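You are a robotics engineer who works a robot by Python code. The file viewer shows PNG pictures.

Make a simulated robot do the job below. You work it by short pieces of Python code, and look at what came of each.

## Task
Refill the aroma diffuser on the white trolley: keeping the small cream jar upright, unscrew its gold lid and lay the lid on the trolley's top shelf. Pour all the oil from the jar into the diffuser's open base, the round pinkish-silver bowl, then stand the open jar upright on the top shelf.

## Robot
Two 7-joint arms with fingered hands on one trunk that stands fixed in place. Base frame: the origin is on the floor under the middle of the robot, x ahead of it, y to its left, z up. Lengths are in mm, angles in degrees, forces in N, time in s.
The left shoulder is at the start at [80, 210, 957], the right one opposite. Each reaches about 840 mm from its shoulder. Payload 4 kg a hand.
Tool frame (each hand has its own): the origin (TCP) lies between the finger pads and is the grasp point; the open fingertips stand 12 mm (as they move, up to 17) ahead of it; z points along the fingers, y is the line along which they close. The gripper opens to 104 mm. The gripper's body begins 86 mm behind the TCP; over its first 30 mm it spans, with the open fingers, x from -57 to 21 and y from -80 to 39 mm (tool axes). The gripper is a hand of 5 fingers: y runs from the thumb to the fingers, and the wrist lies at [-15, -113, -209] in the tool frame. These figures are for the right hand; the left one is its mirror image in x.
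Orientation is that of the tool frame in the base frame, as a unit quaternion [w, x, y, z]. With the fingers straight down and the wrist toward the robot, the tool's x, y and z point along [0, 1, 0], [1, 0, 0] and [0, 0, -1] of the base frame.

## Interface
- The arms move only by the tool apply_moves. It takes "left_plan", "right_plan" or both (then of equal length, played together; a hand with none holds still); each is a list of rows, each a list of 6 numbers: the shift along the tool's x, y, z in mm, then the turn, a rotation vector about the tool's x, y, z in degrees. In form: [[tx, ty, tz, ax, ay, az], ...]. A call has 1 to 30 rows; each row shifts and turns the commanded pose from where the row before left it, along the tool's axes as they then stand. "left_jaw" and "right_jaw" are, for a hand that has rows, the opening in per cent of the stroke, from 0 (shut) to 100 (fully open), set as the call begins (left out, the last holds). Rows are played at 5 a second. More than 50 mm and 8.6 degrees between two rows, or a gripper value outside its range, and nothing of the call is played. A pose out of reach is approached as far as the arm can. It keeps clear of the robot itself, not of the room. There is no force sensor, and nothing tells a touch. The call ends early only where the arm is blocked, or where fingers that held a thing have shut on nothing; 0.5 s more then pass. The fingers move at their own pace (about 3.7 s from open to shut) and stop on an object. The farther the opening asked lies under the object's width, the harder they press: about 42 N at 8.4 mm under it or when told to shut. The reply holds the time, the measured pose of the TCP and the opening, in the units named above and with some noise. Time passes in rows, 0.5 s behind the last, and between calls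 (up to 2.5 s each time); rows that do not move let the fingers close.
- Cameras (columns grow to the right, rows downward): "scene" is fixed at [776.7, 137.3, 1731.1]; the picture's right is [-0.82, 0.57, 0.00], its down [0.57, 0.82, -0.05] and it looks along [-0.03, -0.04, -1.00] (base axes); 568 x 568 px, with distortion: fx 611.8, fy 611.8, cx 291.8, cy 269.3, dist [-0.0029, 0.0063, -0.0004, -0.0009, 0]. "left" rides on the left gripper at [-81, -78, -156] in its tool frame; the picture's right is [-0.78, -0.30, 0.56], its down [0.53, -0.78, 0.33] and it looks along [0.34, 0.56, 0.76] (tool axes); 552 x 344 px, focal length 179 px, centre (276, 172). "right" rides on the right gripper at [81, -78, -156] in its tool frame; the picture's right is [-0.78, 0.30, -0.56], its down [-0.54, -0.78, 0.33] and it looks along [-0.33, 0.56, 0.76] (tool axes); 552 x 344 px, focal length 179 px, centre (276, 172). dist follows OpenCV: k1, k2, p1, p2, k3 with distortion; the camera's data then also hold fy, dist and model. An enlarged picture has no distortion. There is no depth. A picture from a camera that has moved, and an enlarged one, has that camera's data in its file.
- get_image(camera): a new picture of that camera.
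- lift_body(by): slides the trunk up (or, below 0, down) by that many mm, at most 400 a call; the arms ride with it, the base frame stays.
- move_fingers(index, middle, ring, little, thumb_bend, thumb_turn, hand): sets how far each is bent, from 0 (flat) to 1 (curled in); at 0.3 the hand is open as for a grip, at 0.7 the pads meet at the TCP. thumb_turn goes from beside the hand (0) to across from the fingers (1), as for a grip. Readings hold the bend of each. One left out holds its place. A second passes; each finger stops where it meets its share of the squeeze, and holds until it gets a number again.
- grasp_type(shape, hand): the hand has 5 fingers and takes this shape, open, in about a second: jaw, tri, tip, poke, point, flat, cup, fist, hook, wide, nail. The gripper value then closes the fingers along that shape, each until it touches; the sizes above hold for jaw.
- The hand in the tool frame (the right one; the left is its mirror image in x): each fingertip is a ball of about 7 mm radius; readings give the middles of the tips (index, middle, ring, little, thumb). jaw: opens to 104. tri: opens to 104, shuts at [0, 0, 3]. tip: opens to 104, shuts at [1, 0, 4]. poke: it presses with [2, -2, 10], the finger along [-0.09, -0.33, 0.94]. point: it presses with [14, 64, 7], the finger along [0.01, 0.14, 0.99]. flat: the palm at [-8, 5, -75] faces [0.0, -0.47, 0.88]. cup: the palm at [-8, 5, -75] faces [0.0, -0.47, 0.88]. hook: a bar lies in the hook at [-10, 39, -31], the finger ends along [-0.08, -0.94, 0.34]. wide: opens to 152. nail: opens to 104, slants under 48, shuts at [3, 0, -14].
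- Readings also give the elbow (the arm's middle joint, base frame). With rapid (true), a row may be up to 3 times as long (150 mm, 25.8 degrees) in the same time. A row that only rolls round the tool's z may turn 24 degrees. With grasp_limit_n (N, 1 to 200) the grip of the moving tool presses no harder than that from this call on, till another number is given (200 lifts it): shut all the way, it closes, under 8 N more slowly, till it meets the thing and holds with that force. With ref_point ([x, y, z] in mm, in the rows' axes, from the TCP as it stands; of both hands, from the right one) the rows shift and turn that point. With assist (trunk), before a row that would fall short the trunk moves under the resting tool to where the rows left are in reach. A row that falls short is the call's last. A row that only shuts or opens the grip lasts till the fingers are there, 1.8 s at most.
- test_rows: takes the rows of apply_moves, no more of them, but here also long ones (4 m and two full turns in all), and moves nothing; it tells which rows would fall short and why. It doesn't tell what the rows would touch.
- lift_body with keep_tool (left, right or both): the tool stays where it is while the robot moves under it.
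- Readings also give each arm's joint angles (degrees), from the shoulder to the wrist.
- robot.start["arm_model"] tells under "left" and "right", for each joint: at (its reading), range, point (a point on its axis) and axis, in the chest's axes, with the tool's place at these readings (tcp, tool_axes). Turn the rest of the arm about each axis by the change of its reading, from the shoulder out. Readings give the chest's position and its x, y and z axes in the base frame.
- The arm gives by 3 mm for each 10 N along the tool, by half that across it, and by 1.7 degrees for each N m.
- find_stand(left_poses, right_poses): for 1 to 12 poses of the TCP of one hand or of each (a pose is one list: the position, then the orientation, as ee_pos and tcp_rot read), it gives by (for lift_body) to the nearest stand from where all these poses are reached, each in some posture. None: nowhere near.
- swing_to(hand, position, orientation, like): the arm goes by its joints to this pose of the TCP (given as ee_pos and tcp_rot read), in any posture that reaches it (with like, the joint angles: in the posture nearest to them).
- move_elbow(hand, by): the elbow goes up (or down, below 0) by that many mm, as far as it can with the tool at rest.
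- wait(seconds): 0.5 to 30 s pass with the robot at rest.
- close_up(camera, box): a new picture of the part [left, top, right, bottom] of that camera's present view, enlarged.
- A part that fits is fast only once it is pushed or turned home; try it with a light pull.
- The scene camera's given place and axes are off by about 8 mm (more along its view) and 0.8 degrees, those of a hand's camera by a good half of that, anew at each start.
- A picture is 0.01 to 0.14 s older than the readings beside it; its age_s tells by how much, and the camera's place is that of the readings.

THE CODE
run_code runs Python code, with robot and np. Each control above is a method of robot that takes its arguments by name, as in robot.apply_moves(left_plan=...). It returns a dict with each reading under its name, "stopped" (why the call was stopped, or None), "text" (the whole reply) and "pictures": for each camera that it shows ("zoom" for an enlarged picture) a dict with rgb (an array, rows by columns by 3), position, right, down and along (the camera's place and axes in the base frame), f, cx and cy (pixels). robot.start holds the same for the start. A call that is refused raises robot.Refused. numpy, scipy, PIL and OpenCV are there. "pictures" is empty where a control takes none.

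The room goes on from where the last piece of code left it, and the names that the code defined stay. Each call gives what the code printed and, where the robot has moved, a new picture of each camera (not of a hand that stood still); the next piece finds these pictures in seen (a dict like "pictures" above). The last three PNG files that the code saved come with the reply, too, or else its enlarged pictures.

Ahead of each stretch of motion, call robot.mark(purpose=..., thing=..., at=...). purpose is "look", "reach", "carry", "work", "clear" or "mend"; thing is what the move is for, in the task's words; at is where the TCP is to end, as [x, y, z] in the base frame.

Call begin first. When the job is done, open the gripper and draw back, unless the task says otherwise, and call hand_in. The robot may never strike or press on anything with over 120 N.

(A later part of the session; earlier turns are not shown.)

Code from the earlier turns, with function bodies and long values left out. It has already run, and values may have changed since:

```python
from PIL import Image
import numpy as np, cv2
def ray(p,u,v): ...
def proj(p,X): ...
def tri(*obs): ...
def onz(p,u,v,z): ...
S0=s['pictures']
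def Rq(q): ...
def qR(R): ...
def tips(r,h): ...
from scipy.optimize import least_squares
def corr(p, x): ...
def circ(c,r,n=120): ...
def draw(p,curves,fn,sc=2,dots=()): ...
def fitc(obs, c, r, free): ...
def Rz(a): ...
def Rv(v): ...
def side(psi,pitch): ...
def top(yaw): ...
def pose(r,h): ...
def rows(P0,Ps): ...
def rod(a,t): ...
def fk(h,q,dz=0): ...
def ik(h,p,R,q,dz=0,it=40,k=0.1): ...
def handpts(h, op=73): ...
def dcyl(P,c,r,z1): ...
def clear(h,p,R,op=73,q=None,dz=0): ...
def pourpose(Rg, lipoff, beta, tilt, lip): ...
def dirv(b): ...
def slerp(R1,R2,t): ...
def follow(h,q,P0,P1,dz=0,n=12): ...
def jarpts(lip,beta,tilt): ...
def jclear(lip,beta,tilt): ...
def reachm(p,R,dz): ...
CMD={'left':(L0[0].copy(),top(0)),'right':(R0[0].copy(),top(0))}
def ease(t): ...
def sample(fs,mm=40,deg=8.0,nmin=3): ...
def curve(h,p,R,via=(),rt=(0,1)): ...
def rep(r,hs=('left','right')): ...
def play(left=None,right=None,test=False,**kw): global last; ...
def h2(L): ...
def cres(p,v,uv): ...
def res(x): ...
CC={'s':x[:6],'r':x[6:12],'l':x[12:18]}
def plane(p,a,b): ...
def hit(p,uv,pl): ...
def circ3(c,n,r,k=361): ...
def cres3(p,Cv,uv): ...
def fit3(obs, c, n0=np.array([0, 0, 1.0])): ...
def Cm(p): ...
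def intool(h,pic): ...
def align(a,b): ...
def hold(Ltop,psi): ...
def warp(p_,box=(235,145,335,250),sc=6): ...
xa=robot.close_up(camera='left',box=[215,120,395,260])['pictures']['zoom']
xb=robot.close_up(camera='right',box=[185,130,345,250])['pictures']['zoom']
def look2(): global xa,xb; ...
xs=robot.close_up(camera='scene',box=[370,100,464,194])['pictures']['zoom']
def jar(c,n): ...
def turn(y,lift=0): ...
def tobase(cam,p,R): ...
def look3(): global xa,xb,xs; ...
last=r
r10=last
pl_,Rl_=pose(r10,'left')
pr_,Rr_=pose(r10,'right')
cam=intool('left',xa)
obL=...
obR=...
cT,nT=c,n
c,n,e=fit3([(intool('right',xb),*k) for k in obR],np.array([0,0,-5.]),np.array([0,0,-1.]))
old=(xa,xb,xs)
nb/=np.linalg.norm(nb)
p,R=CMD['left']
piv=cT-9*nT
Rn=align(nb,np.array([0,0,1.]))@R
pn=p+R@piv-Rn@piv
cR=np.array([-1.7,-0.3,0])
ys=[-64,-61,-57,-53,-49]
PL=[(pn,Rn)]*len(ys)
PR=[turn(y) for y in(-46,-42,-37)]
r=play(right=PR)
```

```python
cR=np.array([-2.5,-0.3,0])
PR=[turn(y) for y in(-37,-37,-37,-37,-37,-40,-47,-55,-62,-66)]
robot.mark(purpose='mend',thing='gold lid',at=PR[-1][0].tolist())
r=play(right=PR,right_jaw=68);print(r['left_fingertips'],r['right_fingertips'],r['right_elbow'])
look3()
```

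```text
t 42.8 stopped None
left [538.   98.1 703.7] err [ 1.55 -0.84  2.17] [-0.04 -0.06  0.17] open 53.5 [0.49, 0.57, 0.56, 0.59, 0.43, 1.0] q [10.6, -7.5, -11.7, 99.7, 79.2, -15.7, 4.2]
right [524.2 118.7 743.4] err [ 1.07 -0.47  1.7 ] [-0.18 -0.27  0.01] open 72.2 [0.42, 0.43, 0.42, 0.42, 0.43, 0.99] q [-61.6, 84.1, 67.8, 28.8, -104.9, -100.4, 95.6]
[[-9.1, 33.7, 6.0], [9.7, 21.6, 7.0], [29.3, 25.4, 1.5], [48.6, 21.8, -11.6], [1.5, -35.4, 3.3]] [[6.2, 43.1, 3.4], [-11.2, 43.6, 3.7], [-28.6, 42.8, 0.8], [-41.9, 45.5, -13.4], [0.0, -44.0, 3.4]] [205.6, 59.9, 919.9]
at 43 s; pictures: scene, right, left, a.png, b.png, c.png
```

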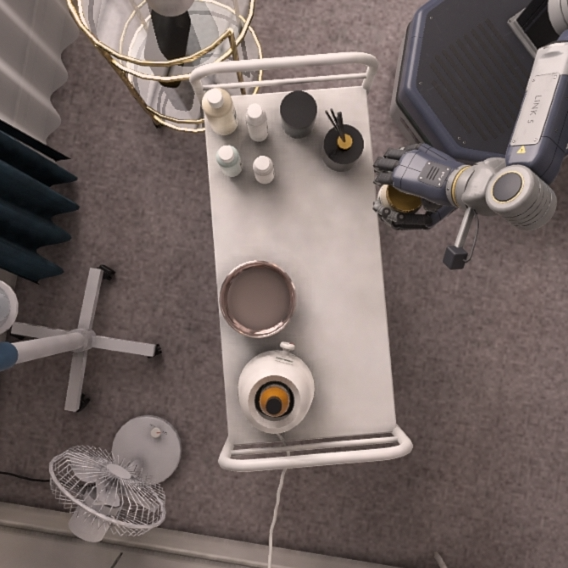

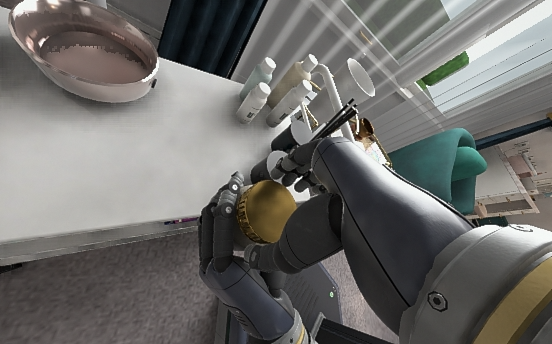

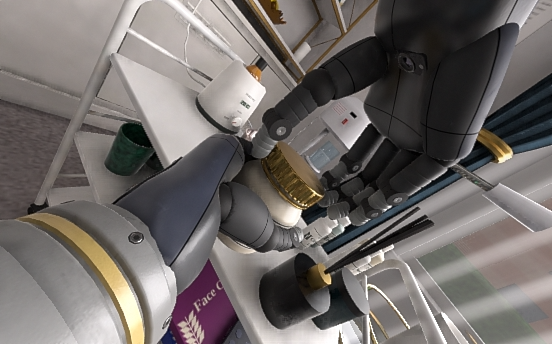

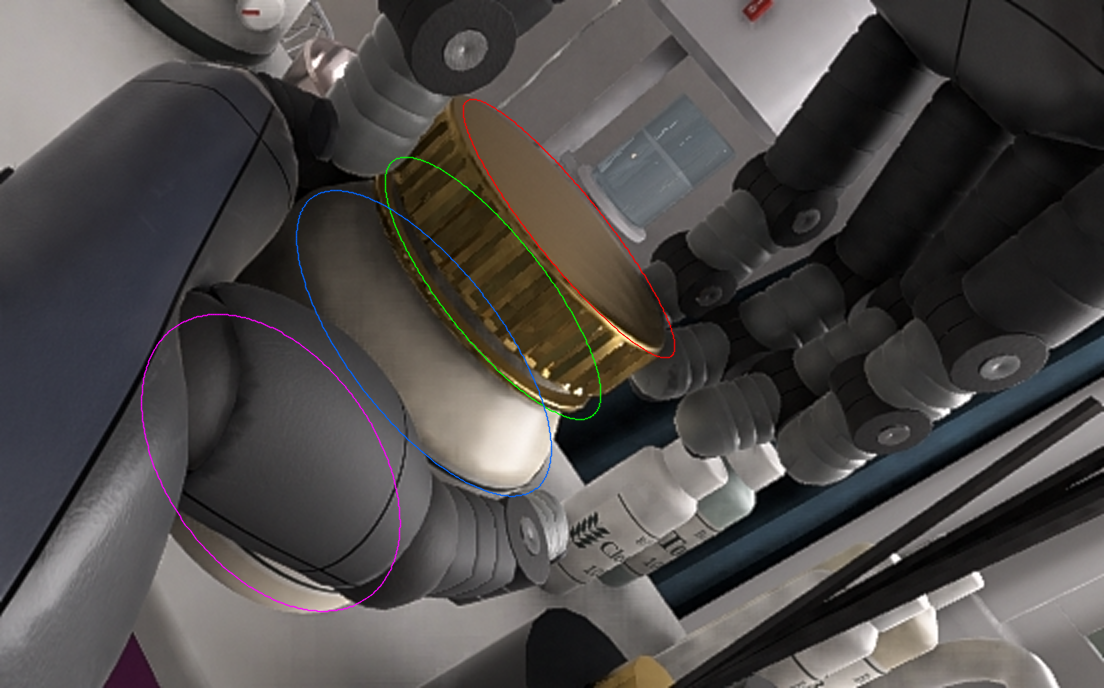

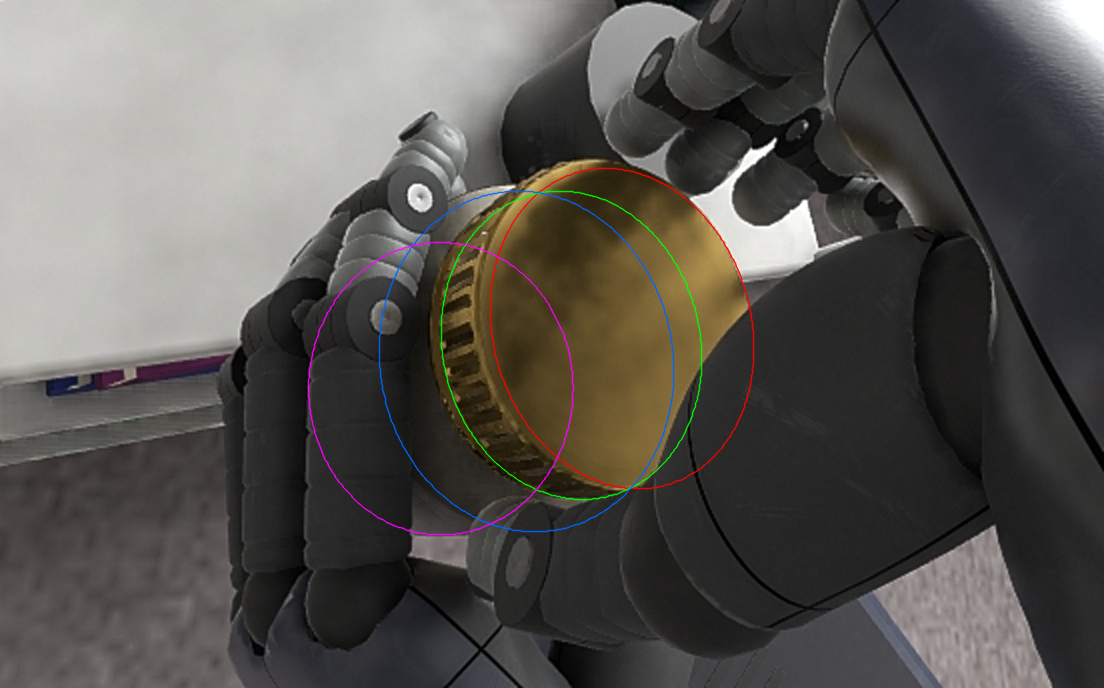

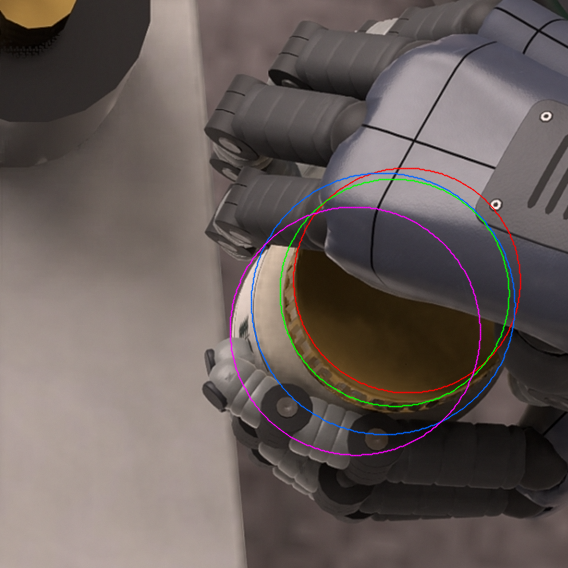

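```python
r11=last;pl_,Rl_=pose(r11,'left');pr_,Rr_=pose(r11,'right');cam=intool('left',xa)
uv=np.array(h2([(660,368),(708,423),(808,452),(365,140)]));T=tips(r11,'right')[1:]
o=least_squares(lambda d:(proj(cam,(T+d-pl_)@Rl_)-uv).ravel(),np.zeros(3));print(o.x,o.fun);d=o.x
obL=[(0,30.1,h2([(460,96),(520,127),(580,187),(635,265),(668,342),(595,315),(520,228),(468,145)])),(19,31,h2([(376,185),(415,280),(490,362),(570,412)])),(35,36.3,h2([(335,186),(510,489),(551,450)])),(82,36,h2([(300,611),(230,588),(180,540)]))]
obR=[(0,30.1,h2([(476,310),(592,160),(748,305),(620,486),(520,430),(508,205),(700,215)])),(19,31,h2([(431,330),(455,420),(448,245),(540,493)]))]
c,n,e=fit3([(tobase(cam,pl_,Rl_),*k) for k in obL]+[(tobase(intool('right',xb),pr_+d,Rr_),*k) for k in obR],pl_+Rl_@cT);print('joint',Rr_.T@(c-pr_-d),n*57.3,e,Rl_.T@(c-pl_),Rl_.T@n)
cj,nj=c,n
c,n,e=fit3([(intool('right',xb),*k) for k in obR],np.array([0,0,-5.]),np.array([0,0,-1.]));print('right',c,Rr_@n*57.3,e)
ref6=robot.close_up(camera='left',box=[250,140,342,215])['pictures']['zoom'];draw(ref6,[],'a.png')
```

```text
[ 1.87 -2.07 -4.76] [ 0.77  1.82 -1.49  2.59 -1.4  -0.59  1.9  -2.99]
joint [-1.46 -2.11 -6.22] [ 2.24 -0.14 57.26] 6.5 [-39.48   3.28 -26.83] [-0.99  0.1  -0.03]
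right [-0.92 -1.46 -5.52] [ 1.36  0.21 57.28] 1.4
at 43 s; pictures: a.png
```

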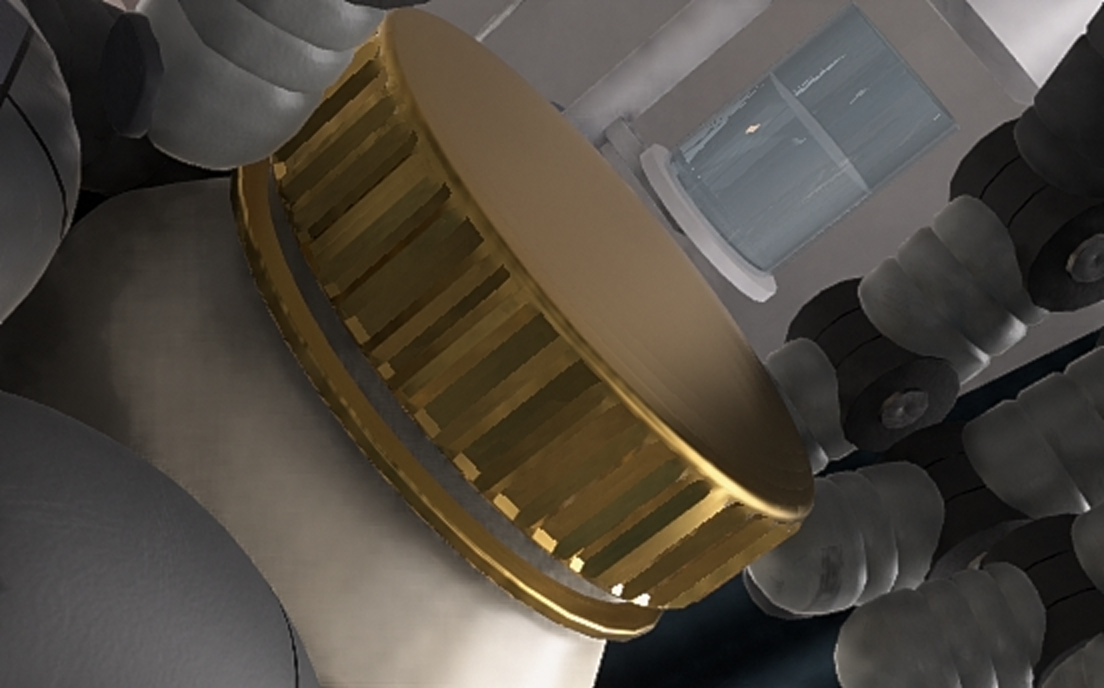

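```python
cT,nT=Rl_.T@(cj-pl_),Rl_.T@(np.array([1.8,0,57.3])/np.hypot(1.8,57.3))
p,R=CMD['left'];piv=cT-9*nT;Rn=align(Rl_@nT,np.array([0,0,1.]))@R;pn=p+R@piv-Rn@piv
AX=CMD['right'][0]+CMD['right'][1]@[-1.2,-1.8,0];cR=np.array([-2.0,-0.3,0])
robot.mark(purpose='work',thing='gold lid',at=turn(-66)[0].tolist())
PR=[turn(y) for y in[-66]*6+[-64,-60,-54,-48]]
r=play(left=[(pn,Rn)]*len(PR),right=PR,right_jaw=40);print(r['left_fingertips'],r['right_fingertips'],r['right_elbow'])
look3()
```

```text
t 45.3 stopped None
left [539.1  98.1 703.4] err [ 1.65 -0.84  1.4 ] [-0.23  0.3   1.55] open 53.4 [0.49, 0.57, 0.56, 0.6, 0.43, 1.0] q [10.2, -7.6, -12.2, 98.5, 88.8, -13.3, -5.7]
right [523.  121.3 742.3] err [ 0.02 -0.14  0.6 ] [-0.15  0.07 -1.25] open 45.3 [0.49, 0.51, 0.57, 0.55, 0.55, 0.95] q [-69.7, 80.9, 68.6, 44.9, -104.3, -89.0, 75.0]
[[-9.6, 32.1, 6.1], [9.7, 21.6, 7.0], [29.3, 25.4, 1.5], [48.6, 21.8, -11.6], [1.5, -35.4, 3.3]] [[5.0, 33.2, 3.6], [-13.4, 31.8, 4.0], [-26.6, 24.2, 0.3], [-42.9, 28.5, -12.2], [9.7, -33.4, 2.3]] [164.1, 73.8, 904.8]
at 45 s; pictures: scene, right, a.png, b.png, c.png
```

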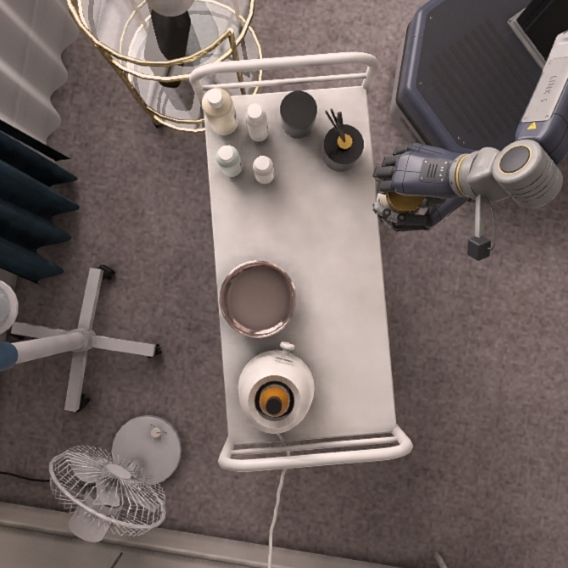

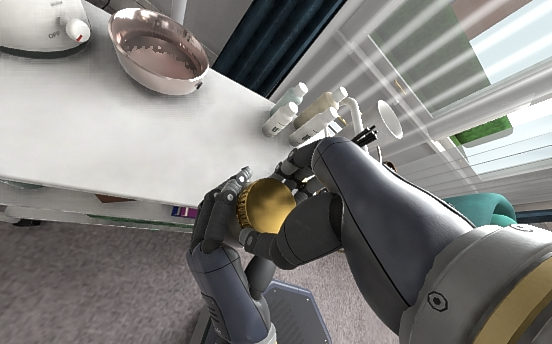

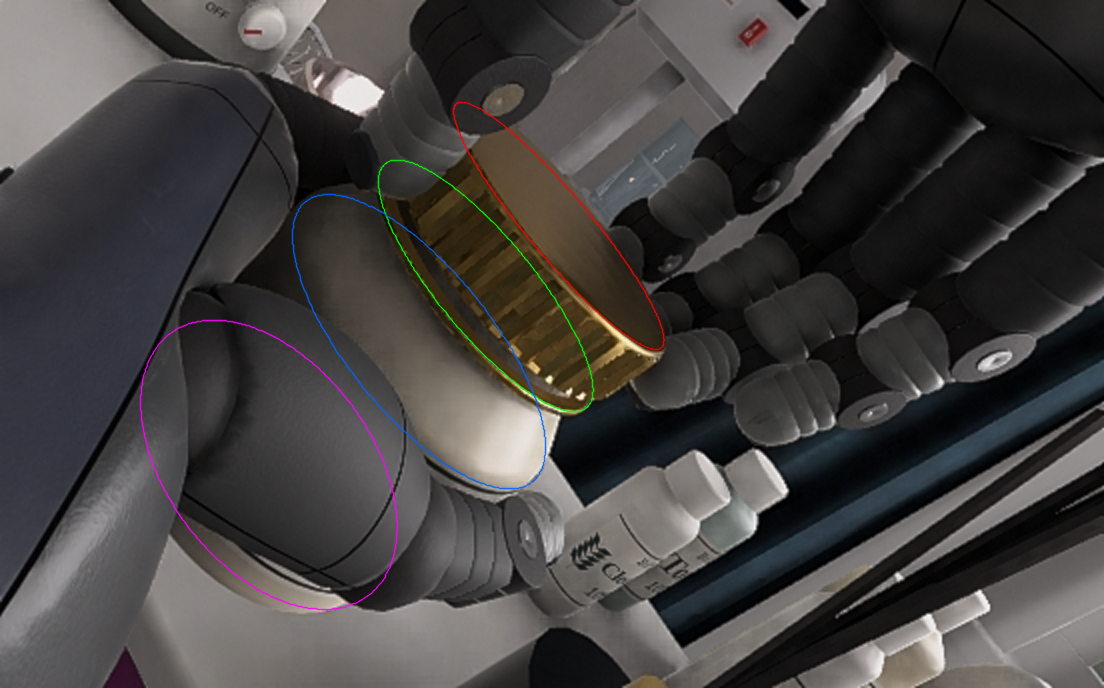

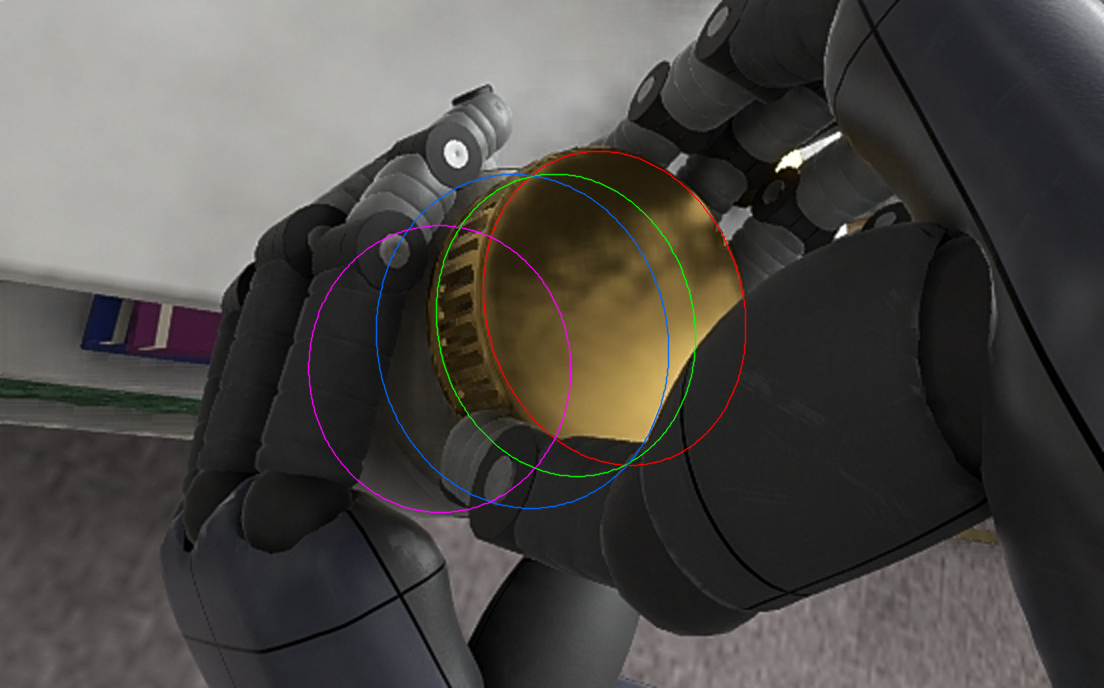

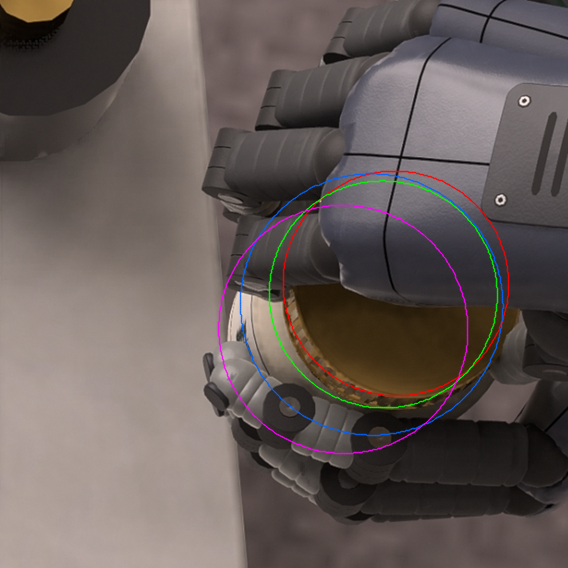

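```python
now6=robot.close_up(camera='left',box=[250,140,342,215])['pictures']['zoom'];draw(now6,[],'a.png')
def unwrap(cam,c,n,r,d0,d1,a0,a1,ref=np.array([0,0,-1.]),k=6):
    u=ref-(ref@n)*n;u/=np.linalg.norm(u);v=np.cross(n,u)
    A_,D_=np.meshgrid(np.radians(np.arange(a0,a1,1/k)),np.arange(d0,d1,0.5/k))
    P=c-D_[...,None]*n+r*(np.cos(A_)[...,None]*u+np.sin(A_)[...,None]*v)
    q=proj(cam,P.reshape(-1,3)).reshape(*A_.shape,2).astype(np.float32)
    return cv2.remap(np.ascontiguousarray(cam['rgb']),q[...,0],q[...,1],cv2.INTER_CUBIC)
Image.fromarray(np.vstack([unwrap(intool('left',t),cT,nT,31,-2,21,-40,120) for t in(old[0],ref6,now6)])).save('b.png')
xr6=robot.close_up(camera='right',box=[222,165,314,265])['pictures']['zoom'];draw(xr6,[],'c.png')
```

```text
at 45 s; pictures: a.png, b.png, c.png
```

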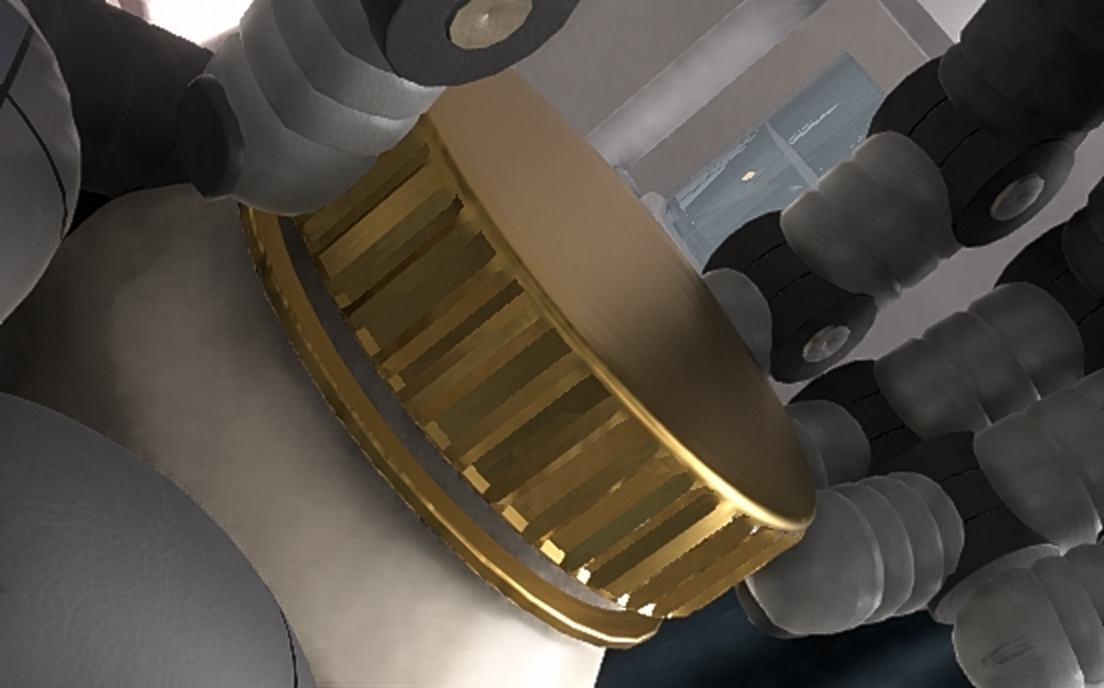

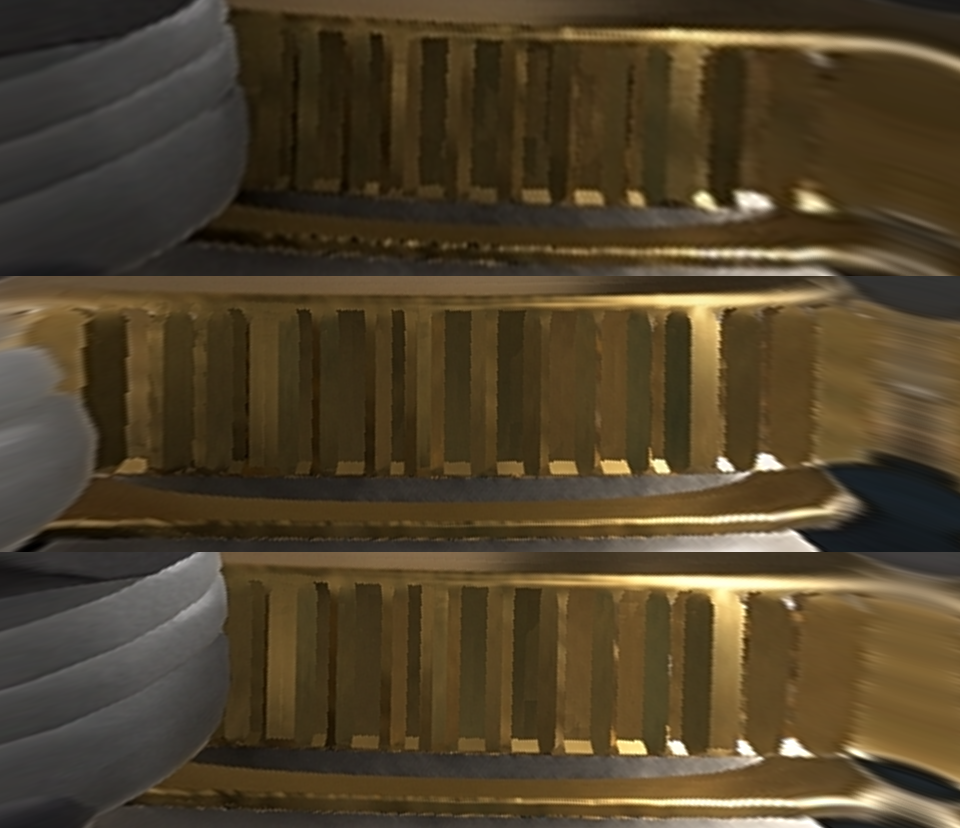

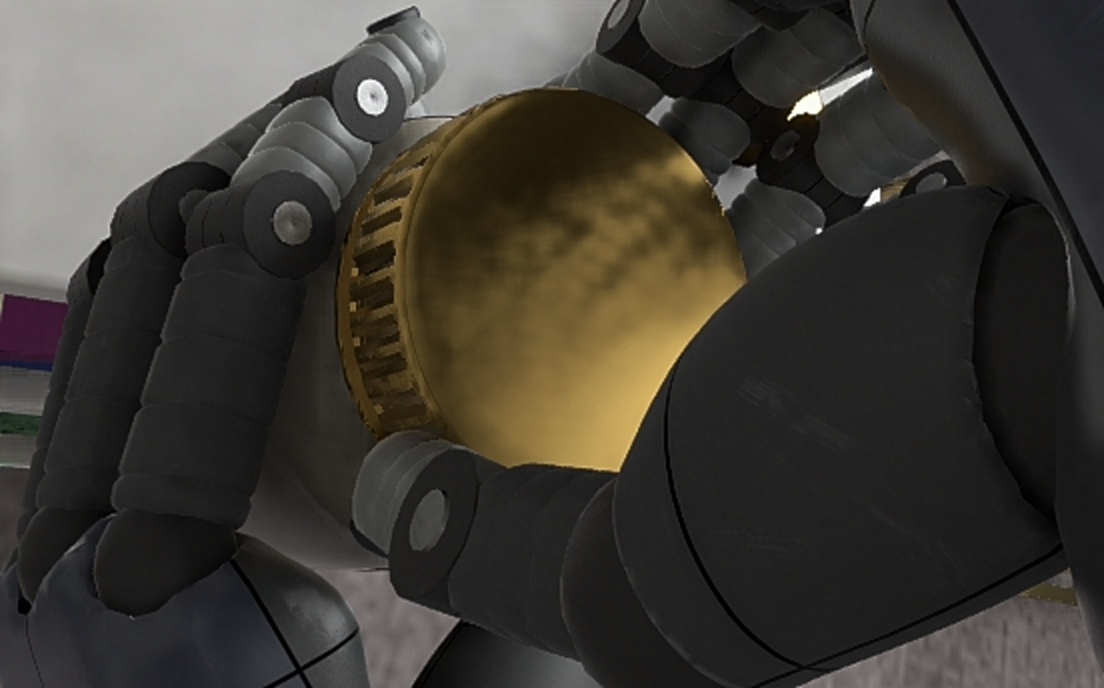

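```python
def turn(y,lift=0,sx=0):return (AX+[0,0,lift]-top(y)@(cR-[sx,0,0]),top(y))
PR=[turn(-47,0,1.2),turn(-45.5,0,2.4),turn(-44,0,3.5)]
r=play(right=PR);print(r['left_fingertips'],r['right_fingertips'],r['right_elbow'])
hist=[ref6,now6]
def look4():
    global xa,xb,xs
    p,R=pose(last,'left');u,v=proj(corr(S0['scene'],CC['s']),p+R@cT)[0].round().astype(int).tolist()
    xa=robot.close_up(camera='left',box=[235,135,345,240])['pictures']['zoom'];hist.append(xa)
    xb=robot.close_up(camera='right',box=[205,165,315,270])['pictures']['zoom']
    xs=robot.close_up(camera='scene',box=[u-47,v-47,u+47,v+47])['pictures']['zoom']
    draw(intool('left',xa),jar(cT,nT)[:1],'a.png');draw(intool('right',xb),[circ([-2,-.3,-5.5],30.1)],'b.png');draw(xs,[],'c.png',sc=1)
look4()
```

```text
t 46.4 stopped None
left [537.5  96.8 703.6] err [ 0.05 -2.14  1.6 ] [-0.08  0.24  1.19] open 53.6 [0.49, 0.57, 0.56, 0.6, 0.43, 1.0] q [10.2, -7.9, -12.4, 98.7, 89.5, -13.3, -6.7]
right [526.6 123.2 742.9] err [ 1.27 -0.87  1.2 ] [-0.06 -0.15 -1.23] open 46.5 [0.52, 0.49, 0.54, 0.55, 0.55, 0.99] q [-70.4, 80.4, 68.4, 46.7, -103.3, -86.3, 70.9]
[[-9.6, 32.1, 6.1], [9.9, 22.3, 5.4], [29.3, 25.4, 1.5], [48.6, 21.8, -11.6], [1.2, -35.8, 4.5]] [[7.5, 30.4, 4.4], [-10.9, 34.3, 4.3], [-28.7, 28.2, 0.2], [-42.9, 28.5, -12.2], [4.0, -33.1, 2.8]] [159.9, 71.7, 899.5]
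at 46 s; pictures: scene, right, a.png, b.png, c.png
```

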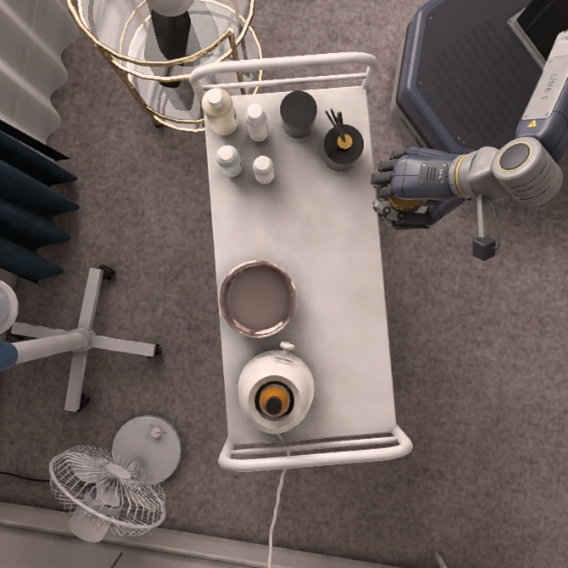

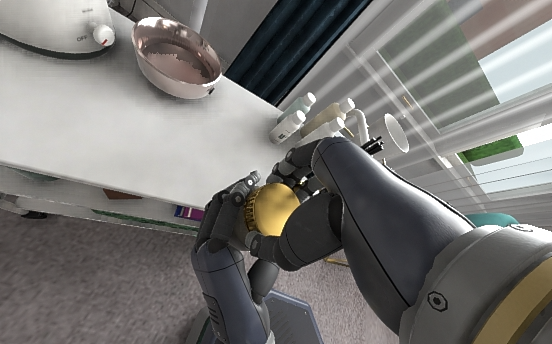

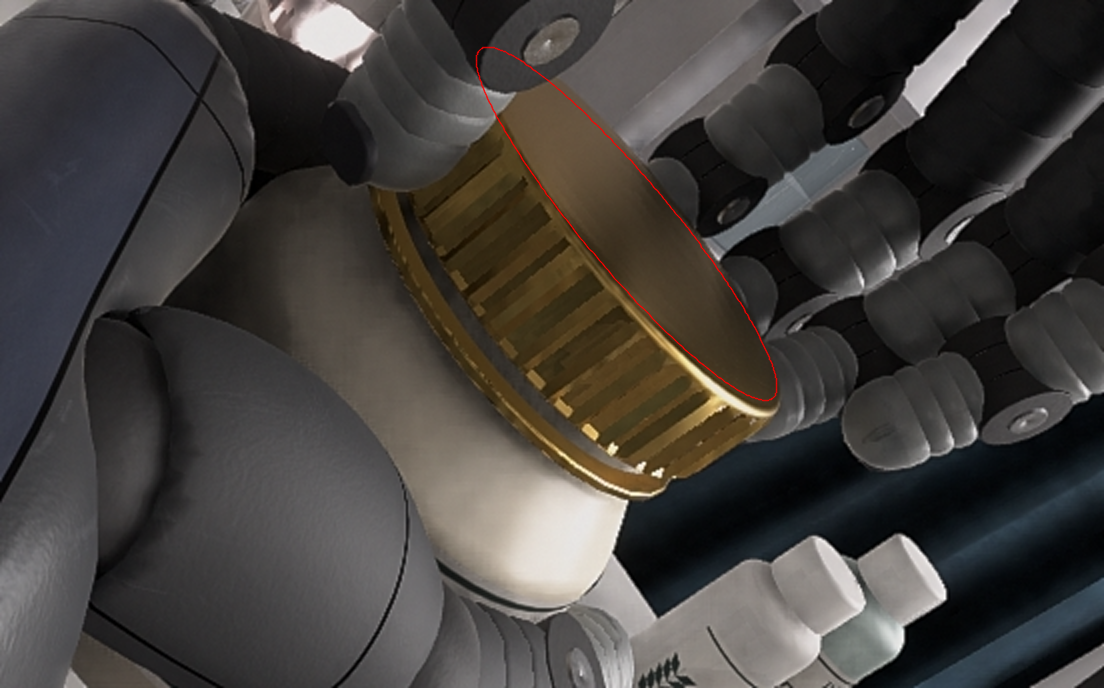

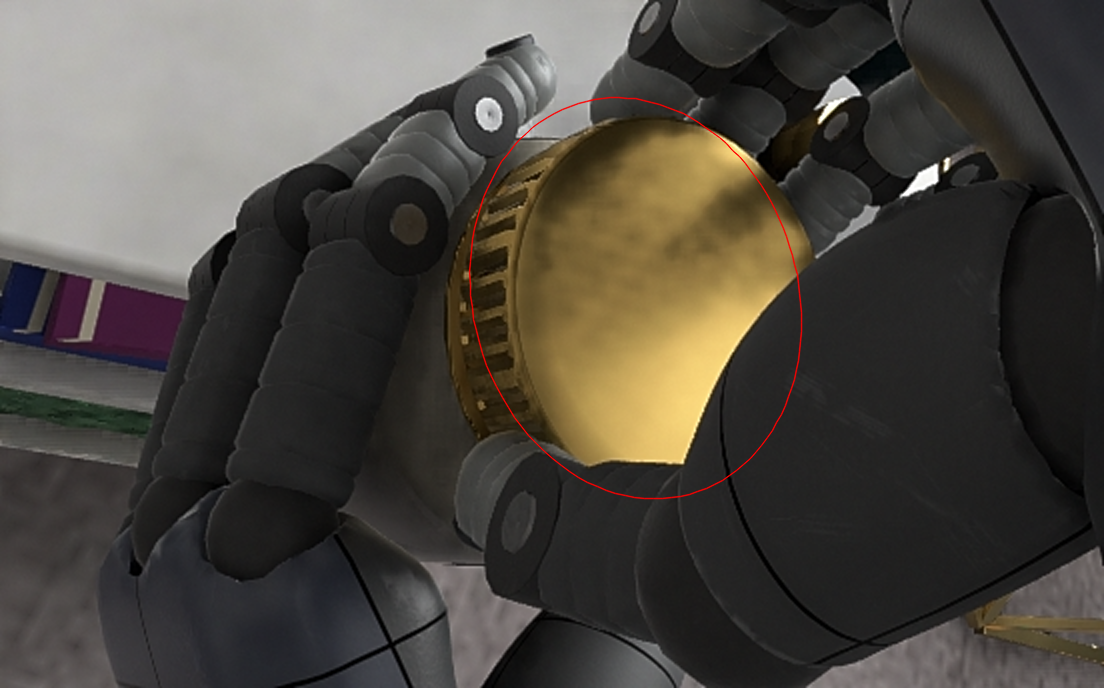

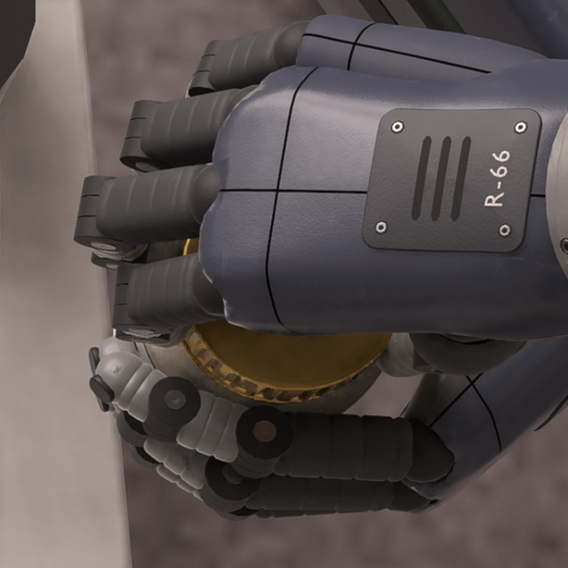

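```python
PR=[turn(-44,0,2),turn(-44,0,1)]+[turn(-44,0,1)]*3
r=play(right=PR,right_jaw=0);print(r['left_fingertips'],r['right_fingertips'],r['right_elbow'])
look4()
```

```text
t 47.5 stopped None
left [535.9  96.2 704.8] err [-1.55 -2.74  2.8 ] [ 0.07 -0.02  1.25] open 53.6 [0.5, 0.57, 0.56, 0.6, 0.43, 1.0] q [10.1, -7.9, -12.5, 98.8, 90.0, -13.0, -7.3]
right [525.  122.2 742. ] err [ 1.4  -0.07  0.3 ] [-0.02 -0.26 -1.23] open 40.8 [0.52, 0.49, 0.54, 0.55, 0.55, 0.99] q [-70.9, 80.2, 68.4, 47.6, -103.2, -86.2, 70.6]
[[-10.5, 30.9, 5.6], [9.9, 22.3, 5.4], [29.3, 25.4, 1.5], [48.6, 21.8, -11.6], [1.2, -35.8, 4.5]] [[8.8, 29.2, 3.9], [-10.9, 34.3, 4.3], [-28.5, 27.1, -0.3], [-42.9, 28.5, -12.2], [4.7, -32.3, 3.3]] [156.2, 73.5, 900.2]
at 48 s; pictures: scene, right, a.png, b.png, c.png
```

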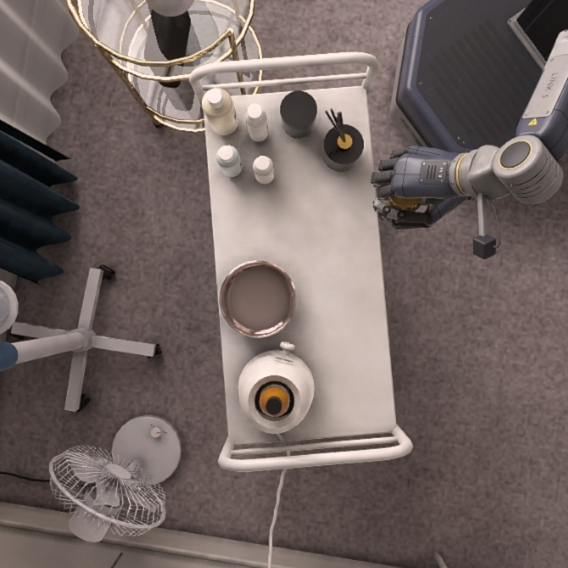

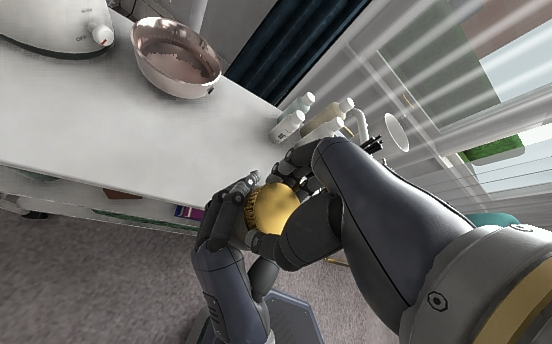

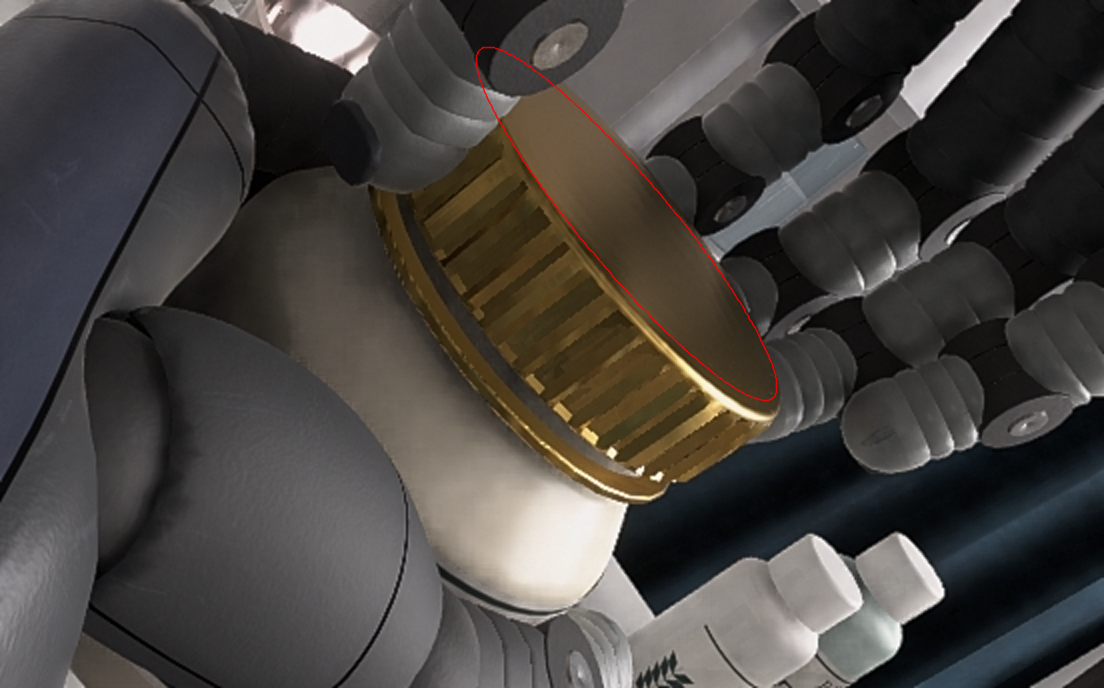

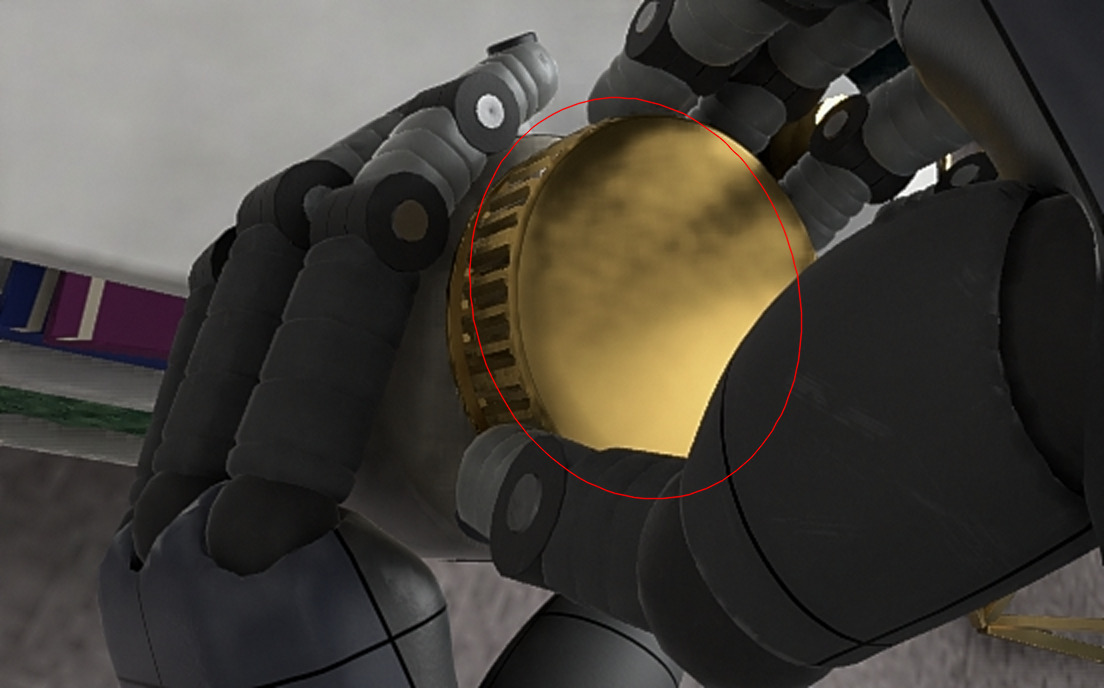

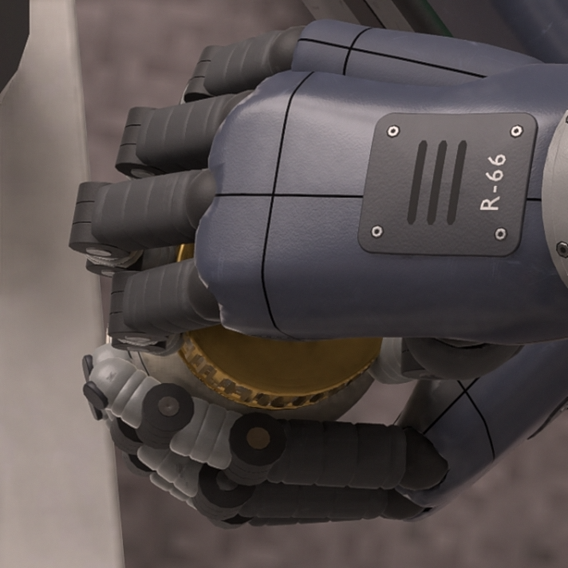

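```python
PR=[turn(y,0,2) for y in(-42,-39,-36)]
r=play(right=PR);print(r['left_fingertips'],r['right_fingertips'],r['right_elbow'])
look4()
```

```text
t 48.6 stopped None
left [538.3  97.5 703.3] err [ 0.85 -1.44  1.3 ] [0.09 0.03 1.8 ] open 53.3 [0.5, 0.57, 0.56, 0.6, 0.43, 1.0] q [10.0, -7.8, -12.6, 98.9, 88.9, -12.2, -6.2]
right [525.1 122.5 742.1] err [ 1.21 -0.88  0.4 ] [ 0.   -0.26 -1.9 ] open 40.7 [0.52, 0.5, 0.56, 0.55, 0.55, 0.98] q [-73.5, 80.0, 70.5, 53.1, -102.7, -80.8, 61.8]
[[-10.0, 31.2, 6.1], [9.9, 22.3, 5.4], [29.3, 25.4, 1.5], [48.6, 21.8, -11.6], [1.2, -35.8, 4.5]] [[6.7, 31.7, 3.4], [-11.4, 33.1, 3.7], [-28.2, 25.8, -0.9], [-42.9, 28.5, -12.2], [7.6, -31.9, 3.4]] [145.9, 76.6, 902.1]
at 49 s; pictures: scene, right, a.png, b.png, c.png
```

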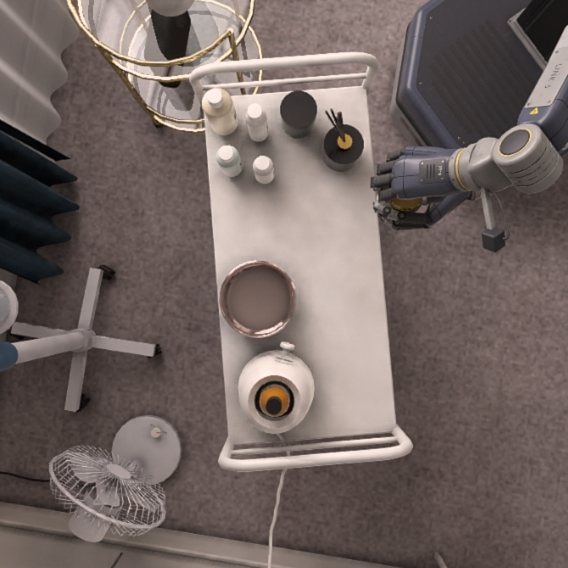

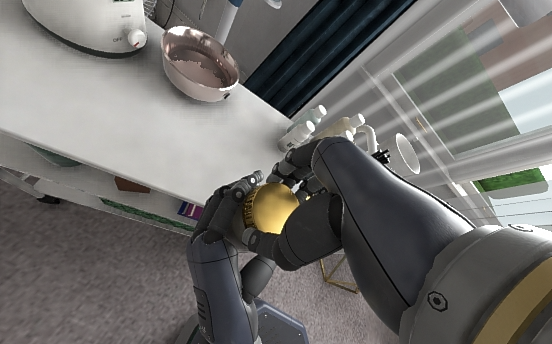

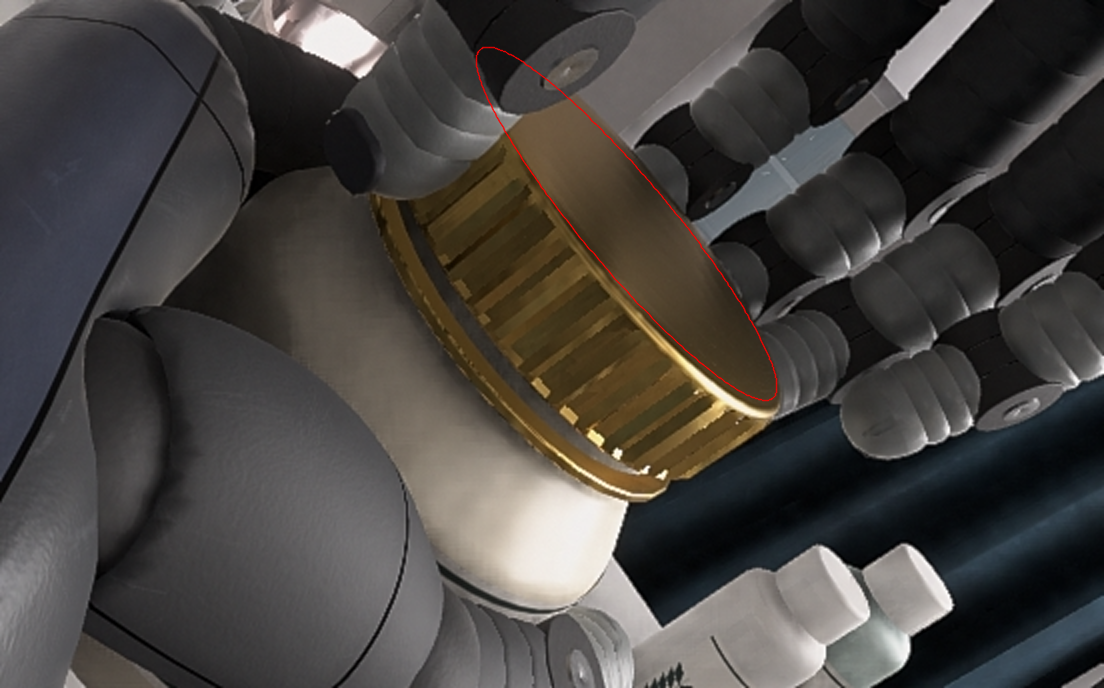

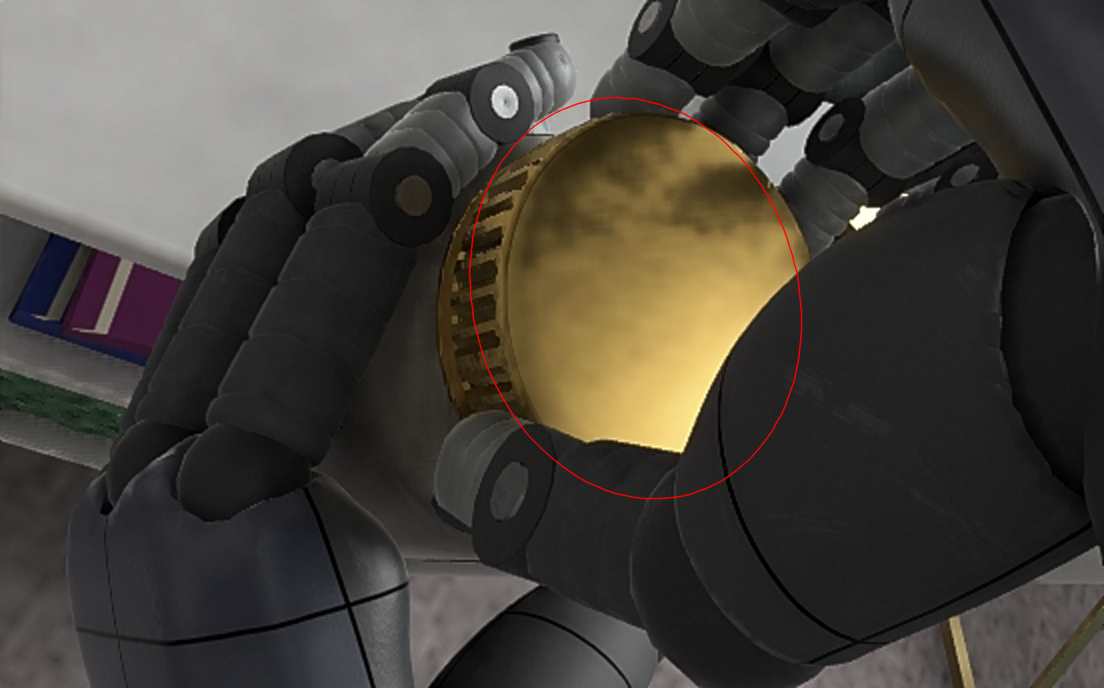

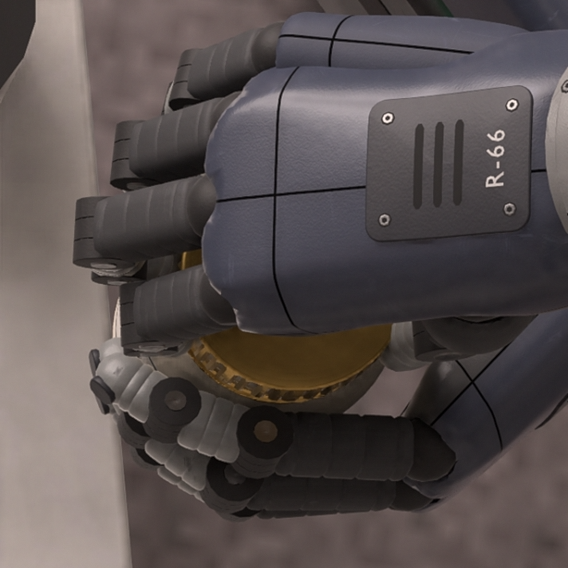

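```python
PR=[turn(y,0,2) for y in(-34,-31,-29)]
r=play(right=PR);print(r['left_fingertips'],r['right_fingertips'],r['right_elbow'])
look4()
```

```text
t 49.7 stopped None
left [538.3  98.  702.9] err [ 0.85 -0.94  0.9 ] [0.06 0.14 1.69] open 53.3 [0.5, 0.57, 0.56, 0.6, 0.43, 1.0] q [10.1, -7.8, -12.4, 98.8, 88.6, -12.7, -5.9]
right [524.  124.3 742. ] err [0.5  0.62 0.3 ] [-0.24 -0.27 -1.82] open 40.1 [0.51, 0.5, 0.56, 0.55, 0.55, 0.97] q [-75.6, 79.2, 71.0, 57.9, -99.9, -76.5, 53.0]
[[-10.0, 31.2, 6.1], [9.9, 22.3, 5.4], [30.2, 25.0, 1.4], [48.6, 21.8, -11.6], [1.2, -35.8, 4.5]] [[5.7, 31.0, 3.5], [-11.4, 33.1, 3.7], [-27.6, 27.0, -0.9], [-42.9, 28.5, -12.2], [9.2, -30.8, 3.2]] [131.9, 78.5, 895.4]
at 50 s; pictures: scene, right, a.png, b.png, c.png
```

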